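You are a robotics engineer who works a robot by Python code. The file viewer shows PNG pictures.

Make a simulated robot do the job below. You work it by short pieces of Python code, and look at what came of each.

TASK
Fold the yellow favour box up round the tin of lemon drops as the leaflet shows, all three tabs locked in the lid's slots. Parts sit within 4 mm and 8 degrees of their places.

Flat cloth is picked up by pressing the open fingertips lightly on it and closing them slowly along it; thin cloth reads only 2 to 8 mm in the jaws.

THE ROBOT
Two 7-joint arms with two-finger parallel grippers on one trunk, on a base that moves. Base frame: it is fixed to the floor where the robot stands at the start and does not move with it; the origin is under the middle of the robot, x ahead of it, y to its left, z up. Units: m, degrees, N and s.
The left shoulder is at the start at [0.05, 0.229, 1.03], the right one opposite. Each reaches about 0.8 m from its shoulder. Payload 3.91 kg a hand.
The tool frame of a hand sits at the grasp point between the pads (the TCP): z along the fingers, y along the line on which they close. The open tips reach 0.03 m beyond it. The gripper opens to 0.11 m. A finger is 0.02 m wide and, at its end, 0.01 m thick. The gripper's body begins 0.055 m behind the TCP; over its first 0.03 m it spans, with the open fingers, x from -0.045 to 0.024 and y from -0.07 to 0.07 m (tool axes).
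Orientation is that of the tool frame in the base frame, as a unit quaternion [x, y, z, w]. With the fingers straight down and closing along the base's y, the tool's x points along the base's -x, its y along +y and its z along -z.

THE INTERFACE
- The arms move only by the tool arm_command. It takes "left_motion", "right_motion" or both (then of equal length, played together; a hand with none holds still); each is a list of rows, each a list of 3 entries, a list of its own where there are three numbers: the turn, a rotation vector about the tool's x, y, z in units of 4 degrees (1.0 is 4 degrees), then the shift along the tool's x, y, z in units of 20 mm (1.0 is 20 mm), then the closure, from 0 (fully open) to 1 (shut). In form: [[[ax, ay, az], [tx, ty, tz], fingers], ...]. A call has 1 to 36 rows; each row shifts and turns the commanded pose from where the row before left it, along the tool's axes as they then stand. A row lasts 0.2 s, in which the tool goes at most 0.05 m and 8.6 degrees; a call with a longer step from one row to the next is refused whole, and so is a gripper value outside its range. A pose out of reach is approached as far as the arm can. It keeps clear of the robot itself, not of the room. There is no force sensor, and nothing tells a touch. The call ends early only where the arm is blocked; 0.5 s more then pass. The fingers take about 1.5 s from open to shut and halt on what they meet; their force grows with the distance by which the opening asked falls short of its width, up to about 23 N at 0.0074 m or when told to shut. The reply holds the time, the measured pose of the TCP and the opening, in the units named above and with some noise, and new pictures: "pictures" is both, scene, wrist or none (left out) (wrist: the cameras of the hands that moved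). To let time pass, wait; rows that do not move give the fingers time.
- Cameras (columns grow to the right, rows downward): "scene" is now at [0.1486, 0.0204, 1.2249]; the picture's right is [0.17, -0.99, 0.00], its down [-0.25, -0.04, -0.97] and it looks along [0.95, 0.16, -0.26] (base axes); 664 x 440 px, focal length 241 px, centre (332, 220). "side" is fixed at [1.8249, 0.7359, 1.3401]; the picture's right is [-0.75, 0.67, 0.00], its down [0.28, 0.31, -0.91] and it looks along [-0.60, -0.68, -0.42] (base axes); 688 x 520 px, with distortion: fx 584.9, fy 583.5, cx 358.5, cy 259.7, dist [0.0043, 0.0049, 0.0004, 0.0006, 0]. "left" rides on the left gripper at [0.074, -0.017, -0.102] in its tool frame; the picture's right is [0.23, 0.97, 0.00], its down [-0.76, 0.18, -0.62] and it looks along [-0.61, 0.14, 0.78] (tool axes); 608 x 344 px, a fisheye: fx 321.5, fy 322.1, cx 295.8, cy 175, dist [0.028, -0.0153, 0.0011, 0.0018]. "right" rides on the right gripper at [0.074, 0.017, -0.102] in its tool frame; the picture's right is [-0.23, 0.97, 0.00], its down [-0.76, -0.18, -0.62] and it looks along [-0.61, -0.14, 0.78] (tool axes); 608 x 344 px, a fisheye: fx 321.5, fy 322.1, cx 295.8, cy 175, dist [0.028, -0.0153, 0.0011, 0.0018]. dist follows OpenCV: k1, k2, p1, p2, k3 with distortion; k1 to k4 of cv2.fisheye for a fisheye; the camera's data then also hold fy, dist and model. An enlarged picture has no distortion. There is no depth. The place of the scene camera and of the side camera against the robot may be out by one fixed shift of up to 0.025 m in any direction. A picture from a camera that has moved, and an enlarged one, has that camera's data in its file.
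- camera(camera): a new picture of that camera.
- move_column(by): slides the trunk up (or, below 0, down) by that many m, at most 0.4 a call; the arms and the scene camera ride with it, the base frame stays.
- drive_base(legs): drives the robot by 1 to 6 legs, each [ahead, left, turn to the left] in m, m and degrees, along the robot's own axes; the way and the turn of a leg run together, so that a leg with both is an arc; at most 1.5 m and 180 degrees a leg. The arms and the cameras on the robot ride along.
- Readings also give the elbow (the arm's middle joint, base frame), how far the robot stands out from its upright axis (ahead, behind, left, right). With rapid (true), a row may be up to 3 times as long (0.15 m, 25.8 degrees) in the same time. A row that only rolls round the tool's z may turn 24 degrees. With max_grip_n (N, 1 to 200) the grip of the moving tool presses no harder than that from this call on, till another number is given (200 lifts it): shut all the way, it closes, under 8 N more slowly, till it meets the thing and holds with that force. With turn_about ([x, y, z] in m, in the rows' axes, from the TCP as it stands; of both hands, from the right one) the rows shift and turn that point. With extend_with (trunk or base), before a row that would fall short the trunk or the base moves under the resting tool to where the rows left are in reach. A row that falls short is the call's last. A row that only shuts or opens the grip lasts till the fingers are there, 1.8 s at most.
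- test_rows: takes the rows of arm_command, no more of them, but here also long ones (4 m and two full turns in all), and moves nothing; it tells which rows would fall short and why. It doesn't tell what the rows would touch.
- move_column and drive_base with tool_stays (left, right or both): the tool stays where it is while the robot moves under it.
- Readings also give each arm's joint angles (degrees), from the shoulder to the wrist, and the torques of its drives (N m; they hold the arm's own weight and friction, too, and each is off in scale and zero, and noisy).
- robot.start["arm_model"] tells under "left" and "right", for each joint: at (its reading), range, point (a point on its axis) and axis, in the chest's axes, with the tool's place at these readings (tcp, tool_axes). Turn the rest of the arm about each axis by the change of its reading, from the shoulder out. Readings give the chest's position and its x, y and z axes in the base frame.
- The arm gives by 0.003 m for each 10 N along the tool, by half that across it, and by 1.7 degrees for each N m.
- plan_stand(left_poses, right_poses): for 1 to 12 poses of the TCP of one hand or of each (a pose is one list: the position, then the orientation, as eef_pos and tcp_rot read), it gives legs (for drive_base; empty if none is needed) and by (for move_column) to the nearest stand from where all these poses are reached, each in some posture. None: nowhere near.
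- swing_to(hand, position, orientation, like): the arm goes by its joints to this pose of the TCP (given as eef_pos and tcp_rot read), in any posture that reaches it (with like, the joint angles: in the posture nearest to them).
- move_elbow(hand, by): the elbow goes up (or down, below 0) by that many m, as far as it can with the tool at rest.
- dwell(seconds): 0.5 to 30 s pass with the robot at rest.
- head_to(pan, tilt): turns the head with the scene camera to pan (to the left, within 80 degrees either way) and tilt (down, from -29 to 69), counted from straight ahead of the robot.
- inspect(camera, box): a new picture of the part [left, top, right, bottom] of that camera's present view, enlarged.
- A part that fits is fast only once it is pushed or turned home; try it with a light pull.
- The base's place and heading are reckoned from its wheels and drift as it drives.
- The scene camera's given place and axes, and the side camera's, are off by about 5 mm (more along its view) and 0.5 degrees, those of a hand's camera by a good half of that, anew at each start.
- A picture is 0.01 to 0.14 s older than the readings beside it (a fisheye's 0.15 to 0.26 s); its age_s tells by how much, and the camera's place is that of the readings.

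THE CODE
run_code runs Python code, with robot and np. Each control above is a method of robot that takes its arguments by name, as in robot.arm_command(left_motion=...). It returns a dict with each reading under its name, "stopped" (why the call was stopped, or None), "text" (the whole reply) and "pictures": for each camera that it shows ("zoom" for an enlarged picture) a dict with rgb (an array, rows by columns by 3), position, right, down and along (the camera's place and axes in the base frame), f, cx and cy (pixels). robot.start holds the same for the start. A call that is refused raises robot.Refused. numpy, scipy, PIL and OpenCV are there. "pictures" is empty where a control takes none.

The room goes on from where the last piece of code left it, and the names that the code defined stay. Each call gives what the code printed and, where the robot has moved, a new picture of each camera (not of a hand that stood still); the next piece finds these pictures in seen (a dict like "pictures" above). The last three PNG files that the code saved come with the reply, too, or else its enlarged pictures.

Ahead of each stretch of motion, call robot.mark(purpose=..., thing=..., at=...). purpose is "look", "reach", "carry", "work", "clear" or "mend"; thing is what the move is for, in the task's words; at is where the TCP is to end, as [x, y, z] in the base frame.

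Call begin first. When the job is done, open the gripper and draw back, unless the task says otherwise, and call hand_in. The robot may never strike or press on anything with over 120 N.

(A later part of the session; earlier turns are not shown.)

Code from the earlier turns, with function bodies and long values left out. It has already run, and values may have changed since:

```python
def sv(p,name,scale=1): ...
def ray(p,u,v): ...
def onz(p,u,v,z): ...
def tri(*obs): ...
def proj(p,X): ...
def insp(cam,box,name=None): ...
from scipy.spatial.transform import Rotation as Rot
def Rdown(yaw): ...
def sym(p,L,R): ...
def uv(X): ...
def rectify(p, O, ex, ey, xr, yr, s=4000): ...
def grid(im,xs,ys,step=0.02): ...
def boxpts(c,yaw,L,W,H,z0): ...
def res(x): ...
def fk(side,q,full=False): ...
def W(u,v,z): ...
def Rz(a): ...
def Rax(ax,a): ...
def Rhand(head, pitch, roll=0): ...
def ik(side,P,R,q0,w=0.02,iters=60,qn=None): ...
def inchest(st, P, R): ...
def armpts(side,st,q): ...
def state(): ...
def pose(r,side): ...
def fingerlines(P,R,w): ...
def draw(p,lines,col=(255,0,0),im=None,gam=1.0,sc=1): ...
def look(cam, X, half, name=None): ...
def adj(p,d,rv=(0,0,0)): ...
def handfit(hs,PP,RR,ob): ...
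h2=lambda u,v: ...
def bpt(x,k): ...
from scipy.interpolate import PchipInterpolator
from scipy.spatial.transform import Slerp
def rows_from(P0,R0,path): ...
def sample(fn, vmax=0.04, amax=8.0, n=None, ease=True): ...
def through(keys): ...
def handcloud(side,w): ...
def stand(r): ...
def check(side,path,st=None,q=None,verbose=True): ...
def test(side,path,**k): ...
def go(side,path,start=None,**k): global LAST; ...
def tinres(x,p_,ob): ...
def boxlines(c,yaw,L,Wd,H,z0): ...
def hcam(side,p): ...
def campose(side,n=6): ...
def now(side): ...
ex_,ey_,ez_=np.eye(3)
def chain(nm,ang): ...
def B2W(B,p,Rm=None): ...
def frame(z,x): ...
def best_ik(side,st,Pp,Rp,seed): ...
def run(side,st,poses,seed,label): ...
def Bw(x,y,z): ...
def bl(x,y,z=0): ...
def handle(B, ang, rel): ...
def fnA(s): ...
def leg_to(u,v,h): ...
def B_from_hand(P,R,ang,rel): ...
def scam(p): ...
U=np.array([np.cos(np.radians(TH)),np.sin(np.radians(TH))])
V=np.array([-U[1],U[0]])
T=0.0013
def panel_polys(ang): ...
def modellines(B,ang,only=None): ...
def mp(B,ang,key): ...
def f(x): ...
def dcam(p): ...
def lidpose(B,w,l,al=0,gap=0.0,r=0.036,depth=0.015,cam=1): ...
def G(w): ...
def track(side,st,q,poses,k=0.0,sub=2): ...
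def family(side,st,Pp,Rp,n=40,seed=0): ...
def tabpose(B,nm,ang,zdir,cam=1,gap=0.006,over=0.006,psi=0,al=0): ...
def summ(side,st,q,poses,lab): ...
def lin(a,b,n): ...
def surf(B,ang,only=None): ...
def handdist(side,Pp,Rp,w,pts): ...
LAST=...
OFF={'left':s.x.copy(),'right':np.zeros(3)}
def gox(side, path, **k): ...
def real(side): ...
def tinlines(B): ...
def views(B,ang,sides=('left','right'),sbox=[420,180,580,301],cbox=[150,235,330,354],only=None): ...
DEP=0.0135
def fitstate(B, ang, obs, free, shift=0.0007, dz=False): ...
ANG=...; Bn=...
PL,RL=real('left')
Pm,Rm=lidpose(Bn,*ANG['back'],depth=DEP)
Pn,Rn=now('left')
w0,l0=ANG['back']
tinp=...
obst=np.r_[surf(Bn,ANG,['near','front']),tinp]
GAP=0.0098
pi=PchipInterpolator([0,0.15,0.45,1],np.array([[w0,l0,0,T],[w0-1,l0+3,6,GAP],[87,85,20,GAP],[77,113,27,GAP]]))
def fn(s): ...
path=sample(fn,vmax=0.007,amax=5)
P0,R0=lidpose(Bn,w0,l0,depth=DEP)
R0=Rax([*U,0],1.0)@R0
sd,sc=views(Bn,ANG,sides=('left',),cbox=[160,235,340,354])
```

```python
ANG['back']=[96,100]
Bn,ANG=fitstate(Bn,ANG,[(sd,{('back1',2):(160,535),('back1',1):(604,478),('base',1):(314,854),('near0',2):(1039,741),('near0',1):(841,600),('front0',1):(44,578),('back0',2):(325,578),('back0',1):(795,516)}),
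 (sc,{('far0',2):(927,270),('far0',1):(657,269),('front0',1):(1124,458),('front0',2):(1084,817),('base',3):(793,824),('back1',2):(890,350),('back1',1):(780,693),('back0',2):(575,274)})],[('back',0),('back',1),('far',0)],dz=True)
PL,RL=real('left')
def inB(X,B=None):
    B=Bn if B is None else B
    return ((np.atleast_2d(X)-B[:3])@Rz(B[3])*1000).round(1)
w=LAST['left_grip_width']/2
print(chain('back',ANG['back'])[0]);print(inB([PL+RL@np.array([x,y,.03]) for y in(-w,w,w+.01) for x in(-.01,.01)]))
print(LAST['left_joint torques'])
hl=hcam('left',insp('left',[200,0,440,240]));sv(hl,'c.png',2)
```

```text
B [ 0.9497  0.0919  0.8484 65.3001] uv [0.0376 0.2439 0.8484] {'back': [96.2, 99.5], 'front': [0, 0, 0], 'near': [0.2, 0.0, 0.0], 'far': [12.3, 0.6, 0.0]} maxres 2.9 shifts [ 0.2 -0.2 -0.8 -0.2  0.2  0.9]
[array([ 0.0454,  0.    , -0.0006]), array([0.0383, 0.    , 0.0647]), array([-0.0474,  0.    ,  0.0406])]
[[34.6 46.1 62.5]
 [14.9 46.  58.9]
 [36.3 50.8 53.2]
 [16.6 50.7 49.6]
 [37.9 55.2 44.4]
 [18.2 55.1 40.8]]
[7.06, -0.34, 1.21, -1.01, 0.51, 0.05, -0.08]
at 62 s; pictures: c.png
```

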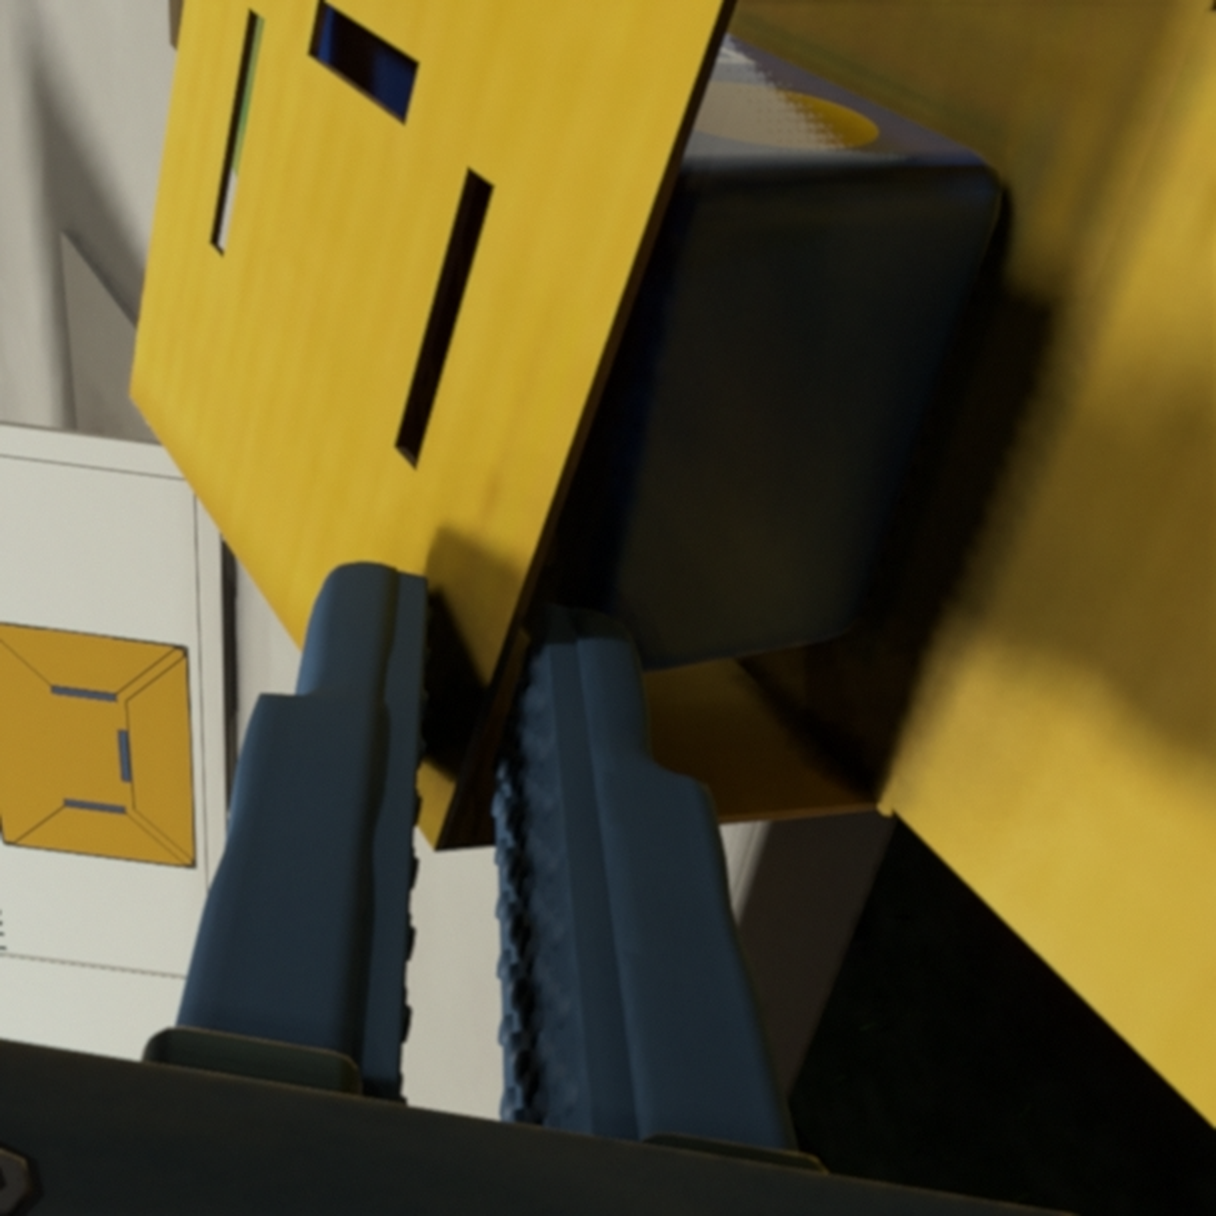

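```python
P1=PL+np.r_[-0.004*V,0.005]
robot.mark(purpose='work',thing='lid of the favour box',at=list(P1))
gox('left',[(0.5*(PL+P1),RL,G(0.02)),(P1,RL,G(0.03)),(P1,RL,G(0.03)),(P1,RL,G(0.03))])
ANG['back']=[86,80]
sd,sc=views(Bn,ANG,sides=('left',),cbox=[160,235,340,354])
```

```text
left rows 4 stopped None t 62.4 P [0.8921 0.138  0.9224] err mm [ 1.5 -0.9 -3.1] deg [-0.3  0.7  0.1] w 0.0303 q [123.2, 16.7, -125.0, 131.7, 30.8, -71.0, -157.6]
at 62 s; pictures: scene, left, side, a.png, b.png
```

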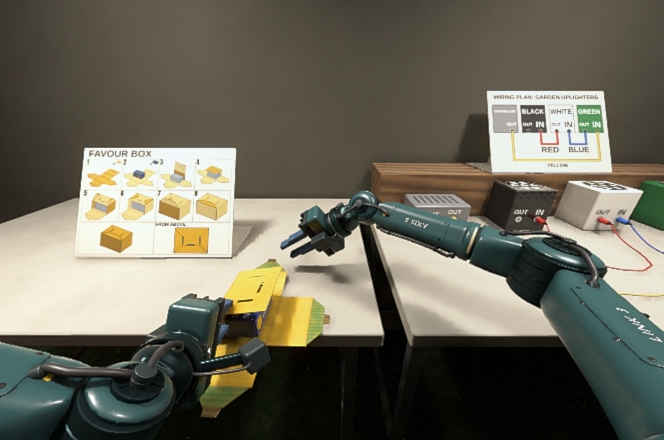

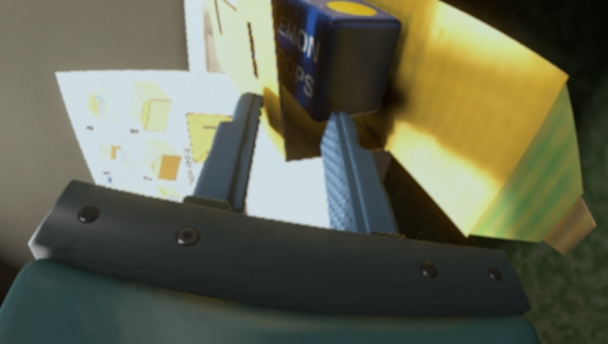

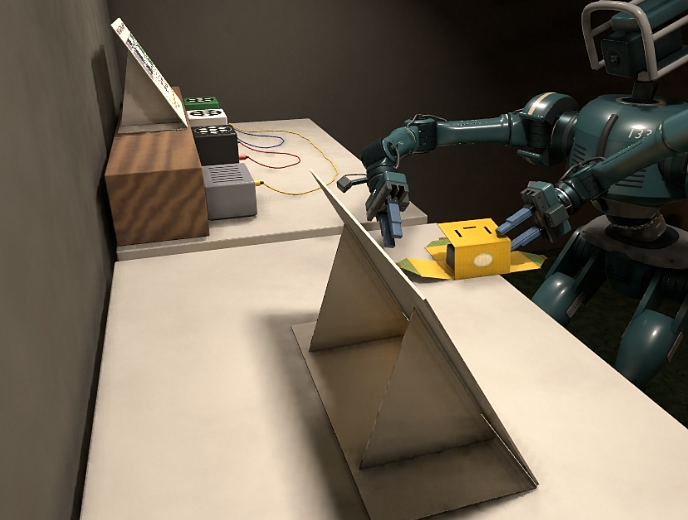

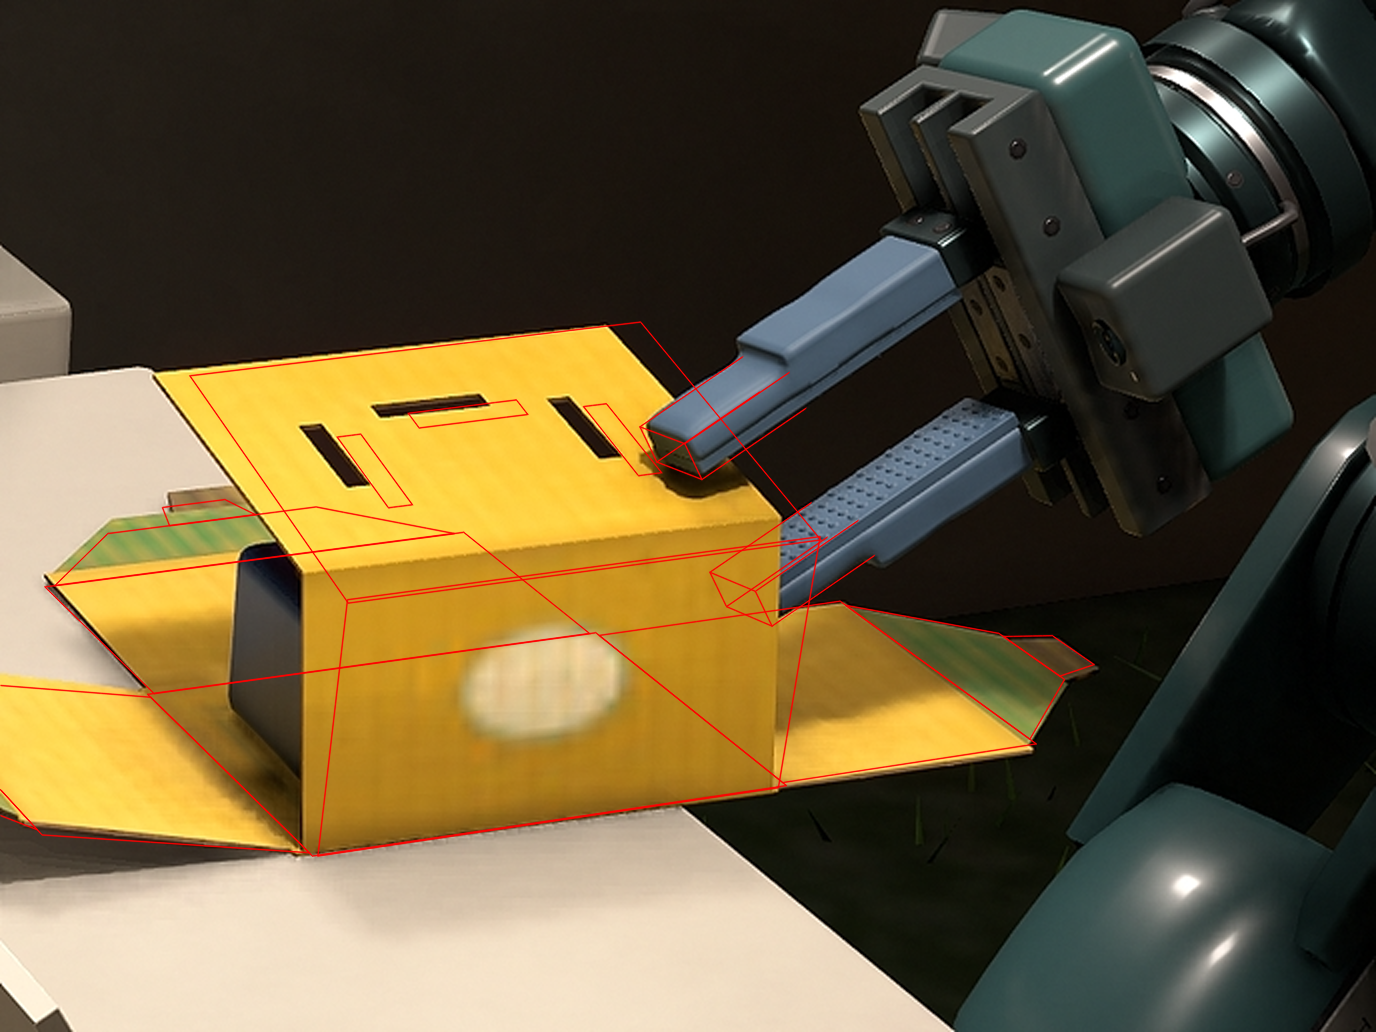

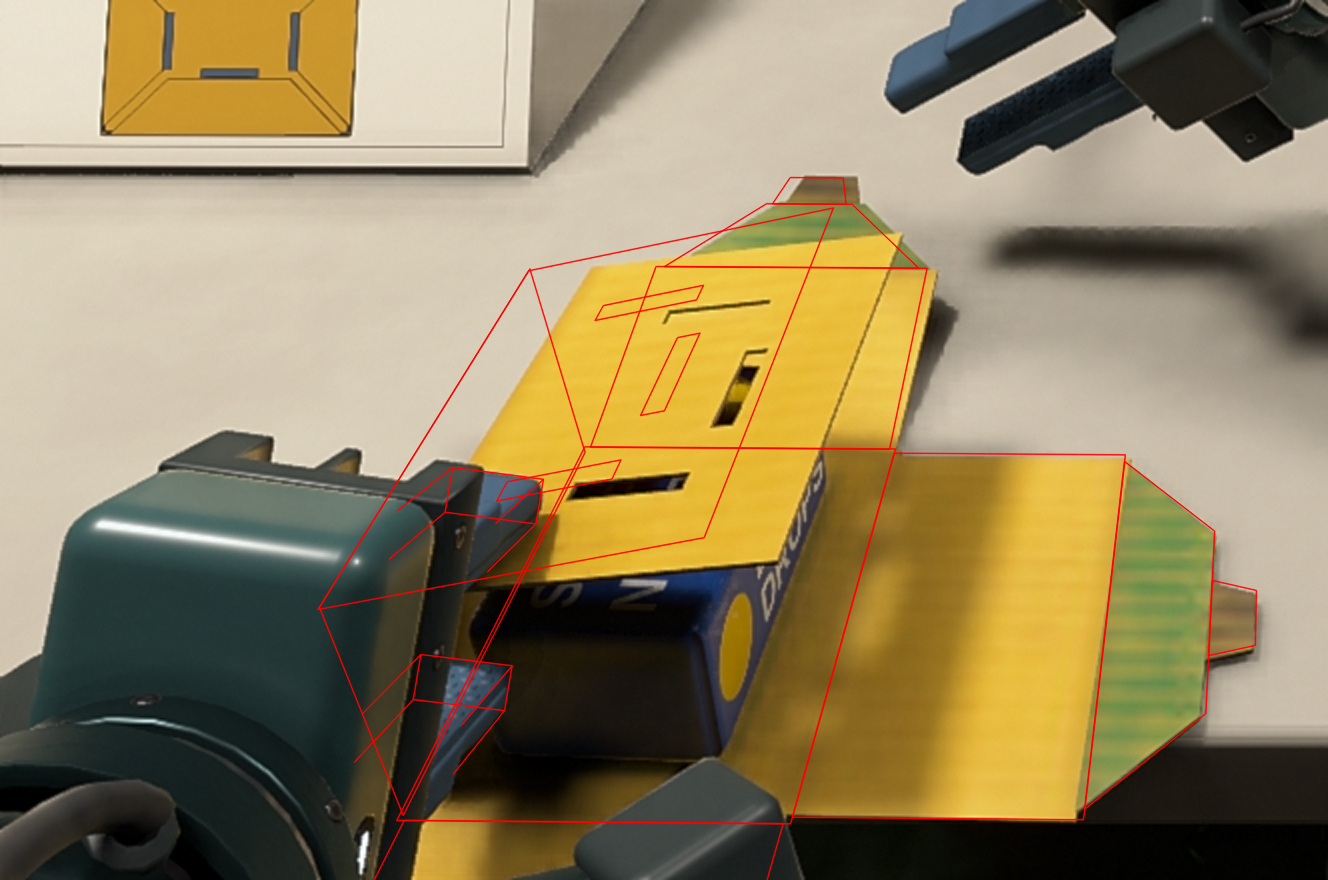

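```python
ANG['back']=[100,73]
Bn,ANG=fitstate(Bn,ANG,[(sd,{('back1',2):(154,373),('back1',1):(607,326),('base',1):(296,852),('near0',2):(1033,747),('near0',1):(843,603),('front0',1):(45,576),('back0',2):(303,576),('back0',1):(779,520),('base',0):(778,790)}),
 (sc,{('far0',2):(937,270),('front0',1):(1125,458),('front0',2):(1077,819),('base',3):(787,824),('back1',2):(902,234),('back1',1):(776,562),('back0',2):(592,268)})],[('back',0),('back',1),('far',0),('near',0)],dz=True)
PL,RL=real('left');w=LAST['left_grip_width']/2
print(chain('back',ANG['back'])[0]);print(inB([PL+RL@np.array([x,y,.03]) for y in(-w,w,w+.01) for x in(-.01,.01)]))
sd2=dcam(insp('side',[425,205,540,291]));sc2=scam(insp('scene',[195,285,305,358]))
L=modellines(Bn,ANG,['base','back'])+tinlines(Bn)
sv(draw(sd2,L,sc=2,gam=0.7),'a.png');sv(draw(sc2,L,sc=2,gam=0.6),'b.png')
hl=hcam('left',insp('left',[200,0,440,240]));sv(draw(hl,L,sc=2,gam=0.7),'c.png')
```

```text
B [ 0.9517  0.091   0.8482 63.9022] uv [0.0398 0.244  0.8482] {'back': [98.7, 71.4], 'front': [0, 0, 0], 'near': [0.6, 0.0, 0.0], 'far': [11.6, 0.6, 0.0]} maxres 3.1 shifts [ 0.2 -0.  -0.8 -0.2  0.   0.9]
[array([ 0.0454,  0.    , -0.0006]), array([0.0354, 0.    , 0.0643]), array([-0.0523,  0.    ,  0.0795])]
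[[27.9 42.8 72.9]
 [ 8.2 42.2 69.5]
 [32.  56.6 46.3]
 [12.3 56.  42.9]
 [33.4 61.2 37.5]
 [13.7 60.6 34.1]]
at 62 s; pictures: a.png, b.png, c.png
```

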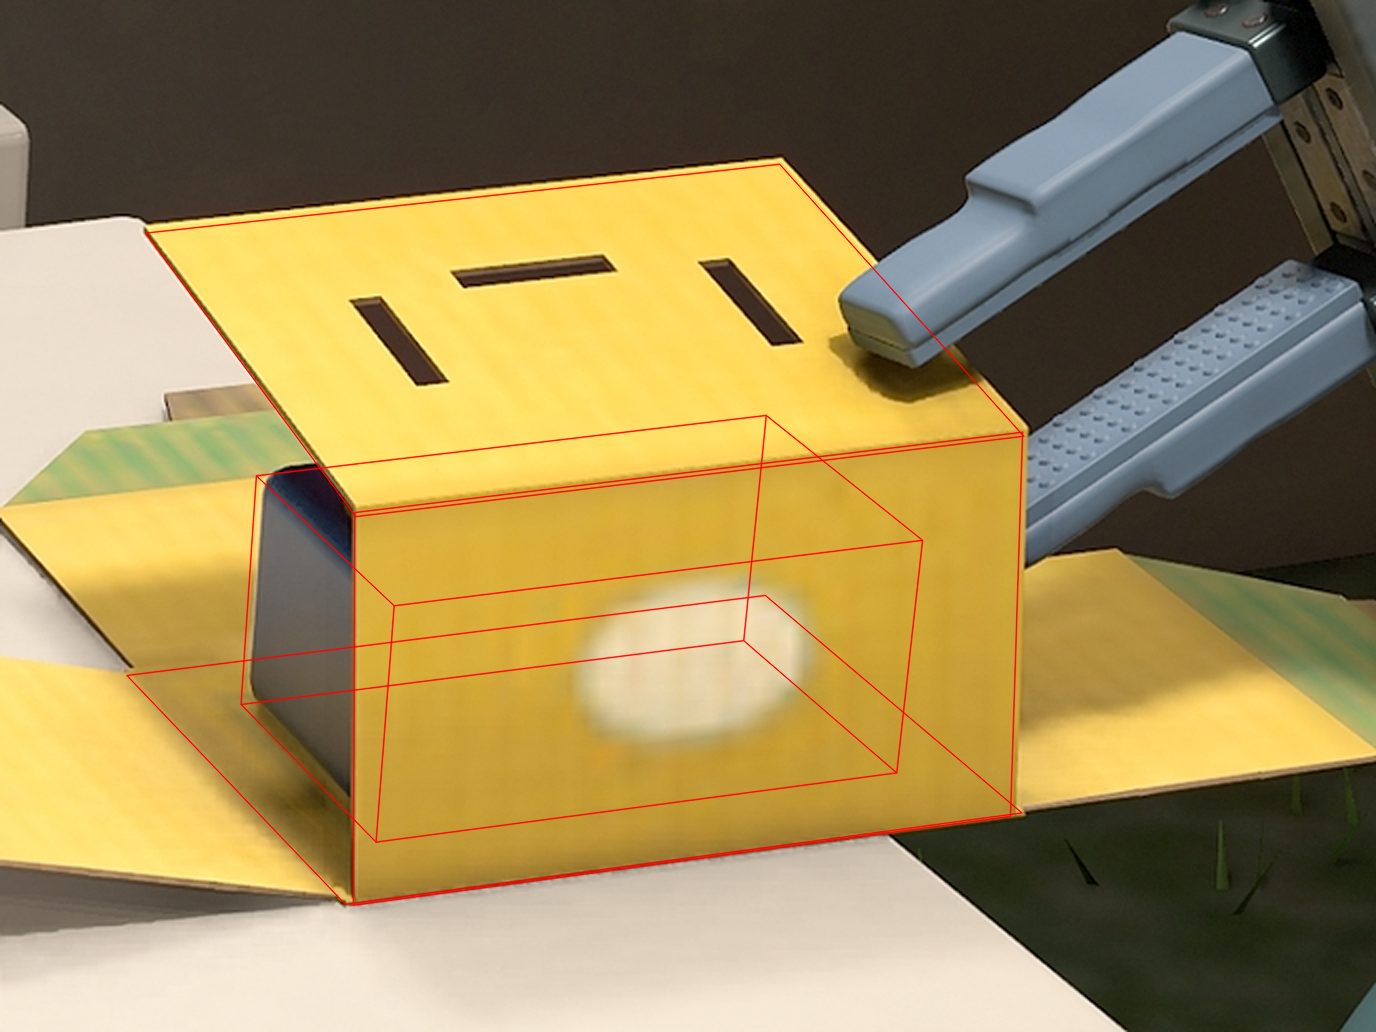

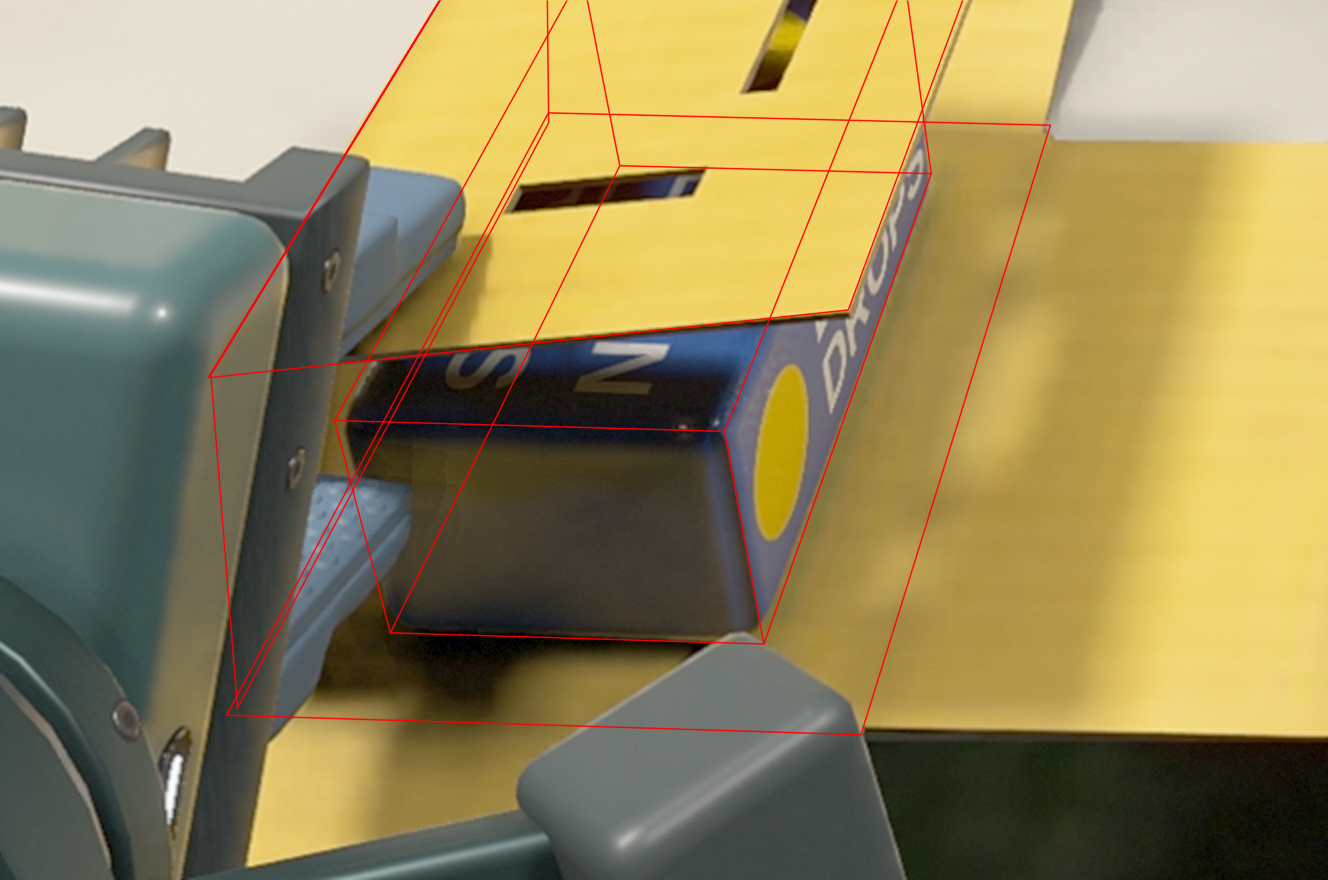

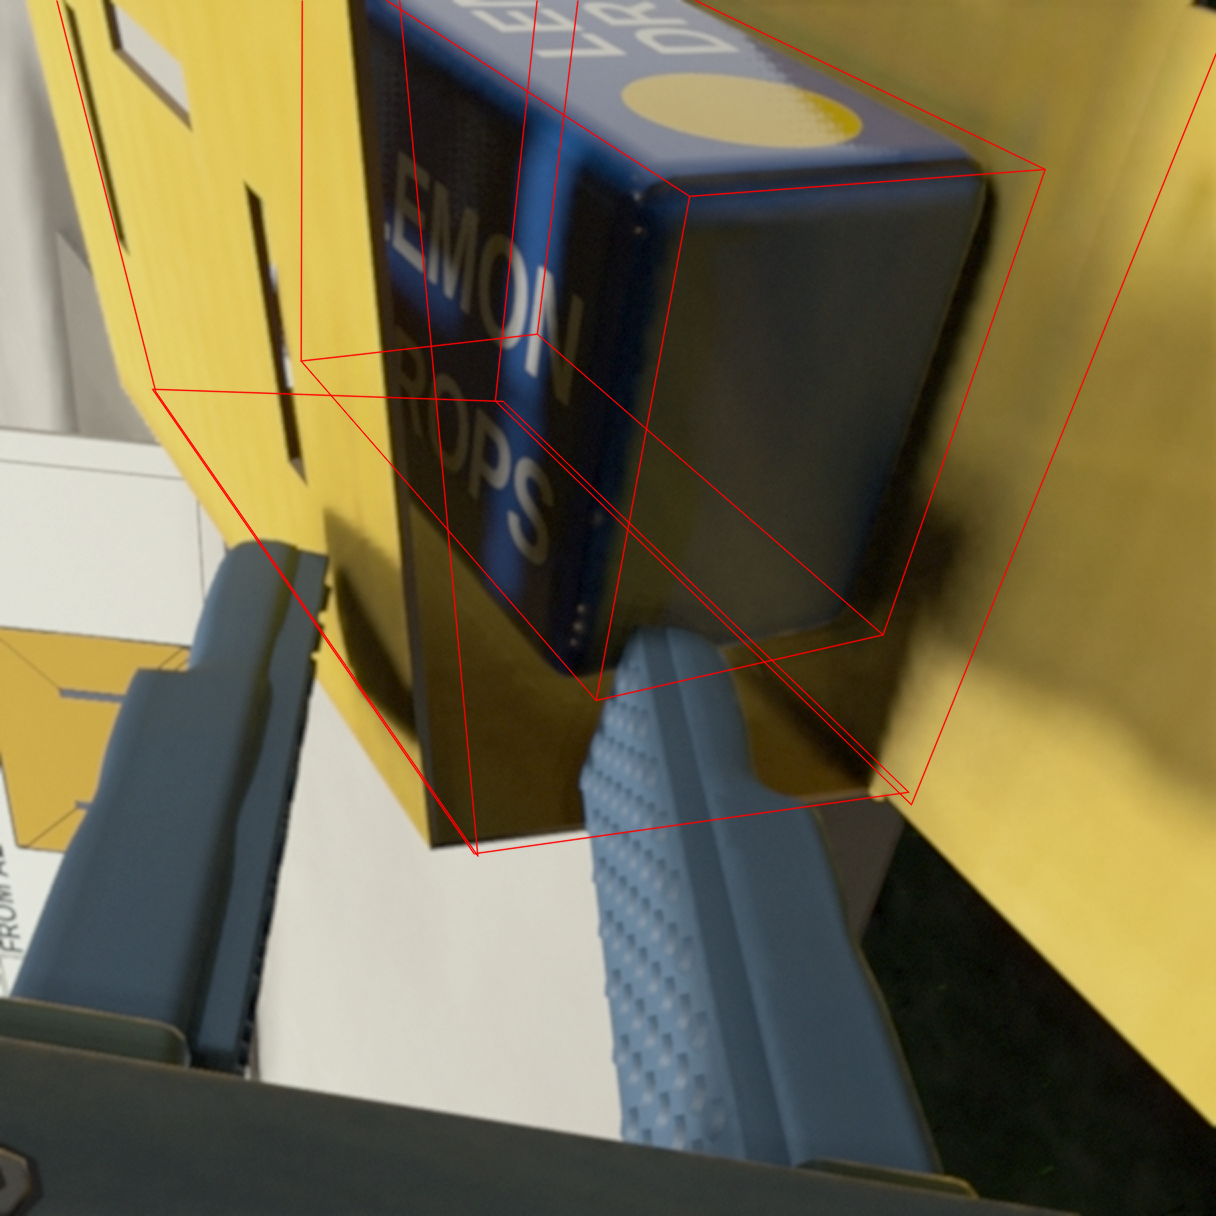

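```python
yb=Rz(Bn[3])[:,1];xb=Rz(Bn[3])[:,0]
P1=PL+0.0027*yb+0.003*xb+[0,0,0.018]
robot.mark(purpose='work',thing='lid of the favour box',at=list(P1))
gox('left',[(PL+(P1-PL)*s,RL,G(0.042)) for s in(0.2,0.5,0.8,1,1)])
ANG['back']=[86,66]
sd,sc=views(Bn,ANG,sides=('left',),cbox=[160,235,340,354],only=['base'])
```

```text
left rows 5 stopped None t 63.7 P [0.8906 0.1427 0.9402] err mm [-0.4  0.8 -0.2] deg [0. 0. 0.] w 0.0427 q [126.2, 18.5, -123.8, 132.7, 33.8, -69.6, -159.4]
at 64 s; pictures: scene, left, side, a.png, b.png
```

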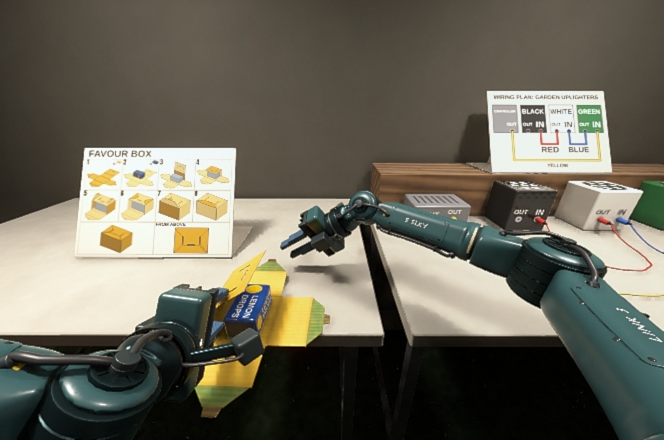

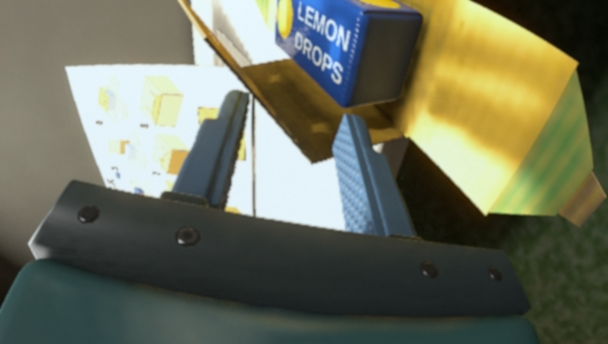

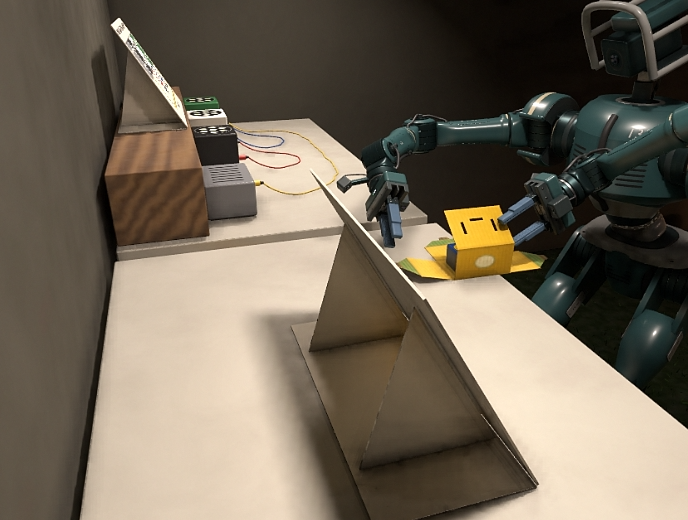

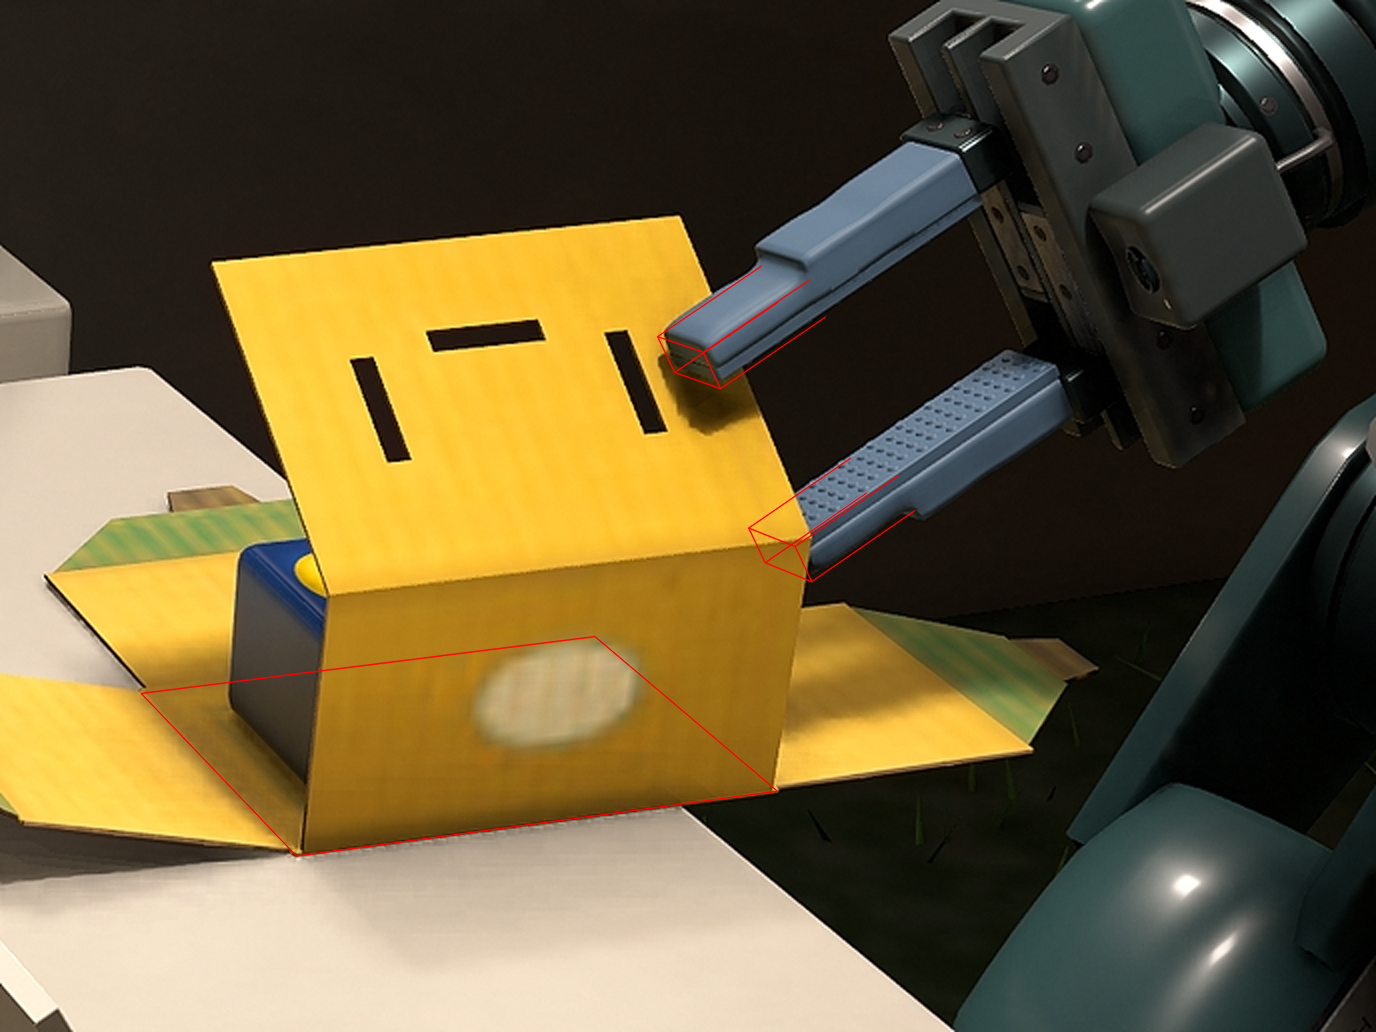

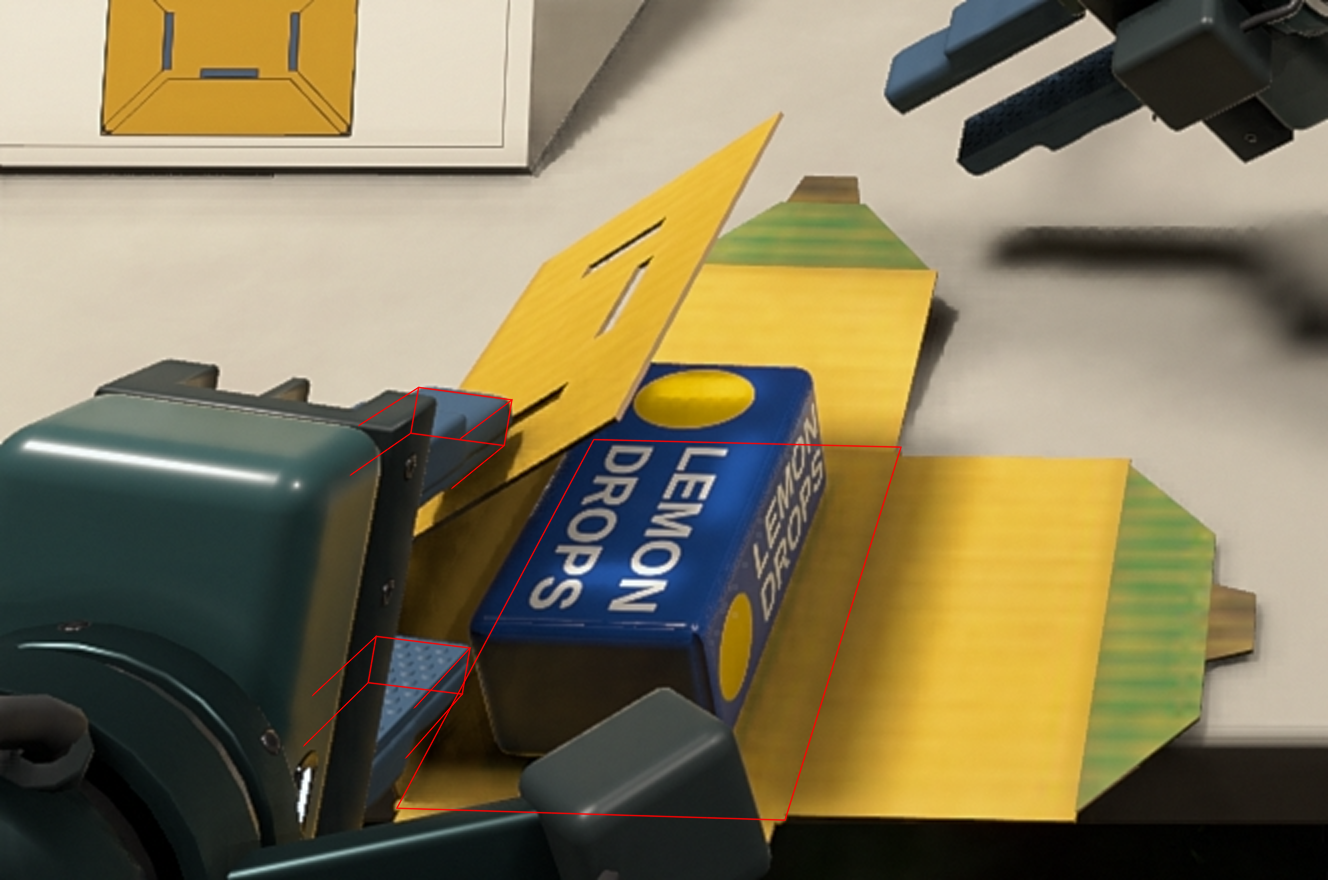

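```python
ANG['back']=[86,56]
Bn,ANG=fitstate(Bn,ANG,[(sd,{('back1',2):(212,264),('back1',1):(680,217),('base',1):(297,852),('near0',2):(1033,748),('near0',1):(846,604),('front0',1):(45,576),('back0',2):(329,595),('back0',1):(809,538),('base',0):(778,790)}),
 (sc,{('far0',2):(937,270),('front0',1):(1130,459),('front0',2):(1076,820),('base',3):(786,824),('back1',2):(782,114),('back1',1):(621,419),('back0',2):(545,266)})],[('back',0),('back',1),('far',0),('near',0)],dz=True)
PL,RL=real('left');w=LAST['left_grip_width']/2
pts,ds=chain('back',ANG['back']);print(pts);c=inB([PL+RL@np.array([x,y,.03]) for y in(-w,w,w+.01) for x in(-.01,.01)]);print(c)
print('height over the lid',(c-pts[1]*1000)@np.cross(ey_,ds[1]),'r',(c-pts[1]*1000)@ds[1])
sv(dcam(insp('side',[455,190,570,276])),'a.png',2)
```

```text
B [ 0.9516  0.091   0.8482 63.8627] uv [0.0397 0.244  0.8482] {'back': [87.2, 57.0], 'front': [0, 0, 0], 'near': [0.4, 0.0, 0.0], 'far': [11.6, 0.6, 0.0]} maxres 3.0 shifts [ 0.2 -0.2 -0.7 -0.2  0.2  0.8]
[array([ 0.0454,  0.    , -0.0006]), array([0.0486, 0.    , 0.065 ]), array([-0.0237,  0.    ,  0.117 ])]
[[30.6 43.3 96.1]
 [10.9 42.7 92.7]
 [36.5 62.8 58.6]
 [16.8 62.2 55.2]
 [37.9 67.4 49.8]
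 [18.2 66.8 46.4]]
height over the lid [ 14.7384   0.4735 -12.2565 -26.5214 -18.5823 -32.8472] r [32.7257 46.7315  6.0361 20.0419 -0.2396 13.7662]
at 64 s; pictures: a.png
```

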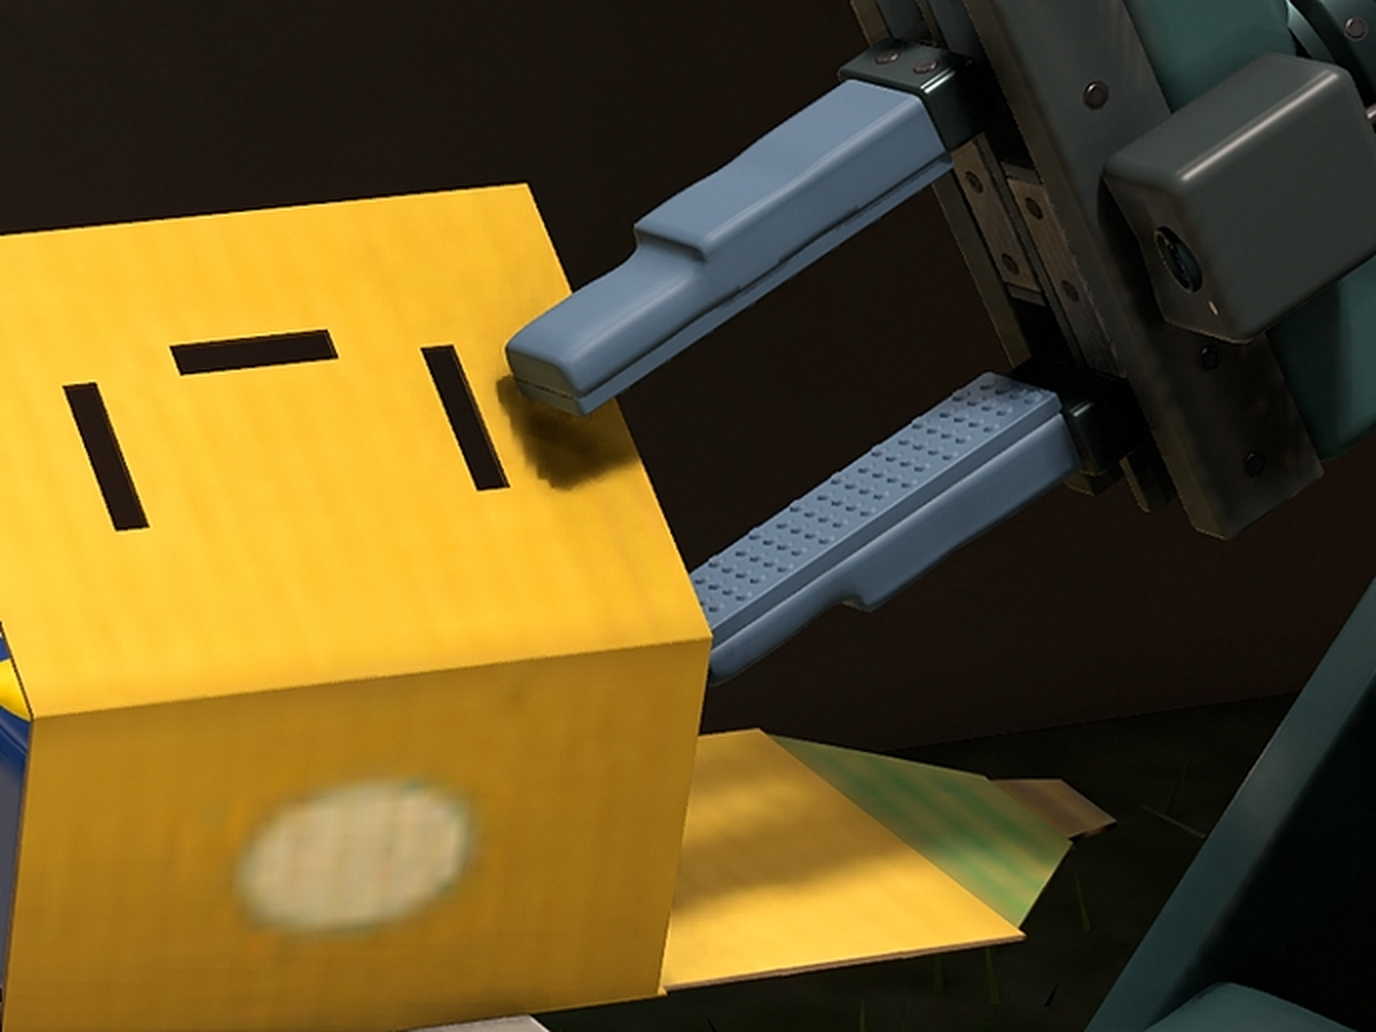

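```python
AL=24;DEP=0.015
Pe,Re=lidpose(Bn,90,90,AL,0.016,r=0.037,depth=DEP)
up=-1  # the upper finger is on the tool's -y side
def uptip(P_,R_,w): return P_+R_@np.array([0,up*w/2,0.03])
t0=uptip(PL,RL,0.0427);t1=uptip(Pe,Re,0.016);print(inB(t0),inB(t1))
sl=Slerp([0,1],Rot.from_matrix([RL,Re]))
def fn(s):
    R_=sl(s).as_matrix();w=0.0427+(0.016-0.0427)*s
    t=t0+(t1-t0)*s-xb*0.002*np.sin(np.pi*s)
    return t-R_@np.array([0,up*w/2,0.03]),R_,G(w)
path=sample(fn,vmax=0.004,amax=4)
tinp=np.array([B2W(Bn,np.array([x,y,z])) for x in np.linspace(-.0275,.0275,12) for y in np.linspace(-.047,.047,20) for z in(0.03,0.0425)])
obst=np.r_[surf(Bn,ANG,['near','front']),tinp]
print([min(handdist('left',p,r_,0.11*(1-g),obst).values()) for p,r_,g in path])
gc=DEP*np.sin(np.radians(AL))+T
Pc,Rc=lidpose(Bn,90,90,AL,gc,r=0.037,depth=DEP)
path+=[(0.5*(Pe+Pc),Rc,G(0.0115)),(Pc,Rc,G(0.008)),(Pc,Rc,1)]
robot.mark(purpose='work',thing='lid of the favour box',at=list(Pc))
gox('left',path,max_grip_n=5)
ANG['back']=[90,90]
sd,sc=views(Bn,ANG,sides=('left',),cbox=[160,235,340,354])
```

```text
[[20.8 43.  94.4]] [[ 8.4 43.7 65.7]]
[18.4, 16.3, 14.3, 12.3, 9.9, 7.6, 6.5]
left rows 10 stopped None t 66.7 P [0.8904 0.1288 0.924 ] err mm [-0.9  0.  -1.7] deg [ 0.3 -0.3  0.2] w 0.0067 q [119.6, 20.4, -123.6, 132.4, 22.8, -68.5, -151.3]
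at 67 s; pictures: scene, left, side, a.png, b.png
```

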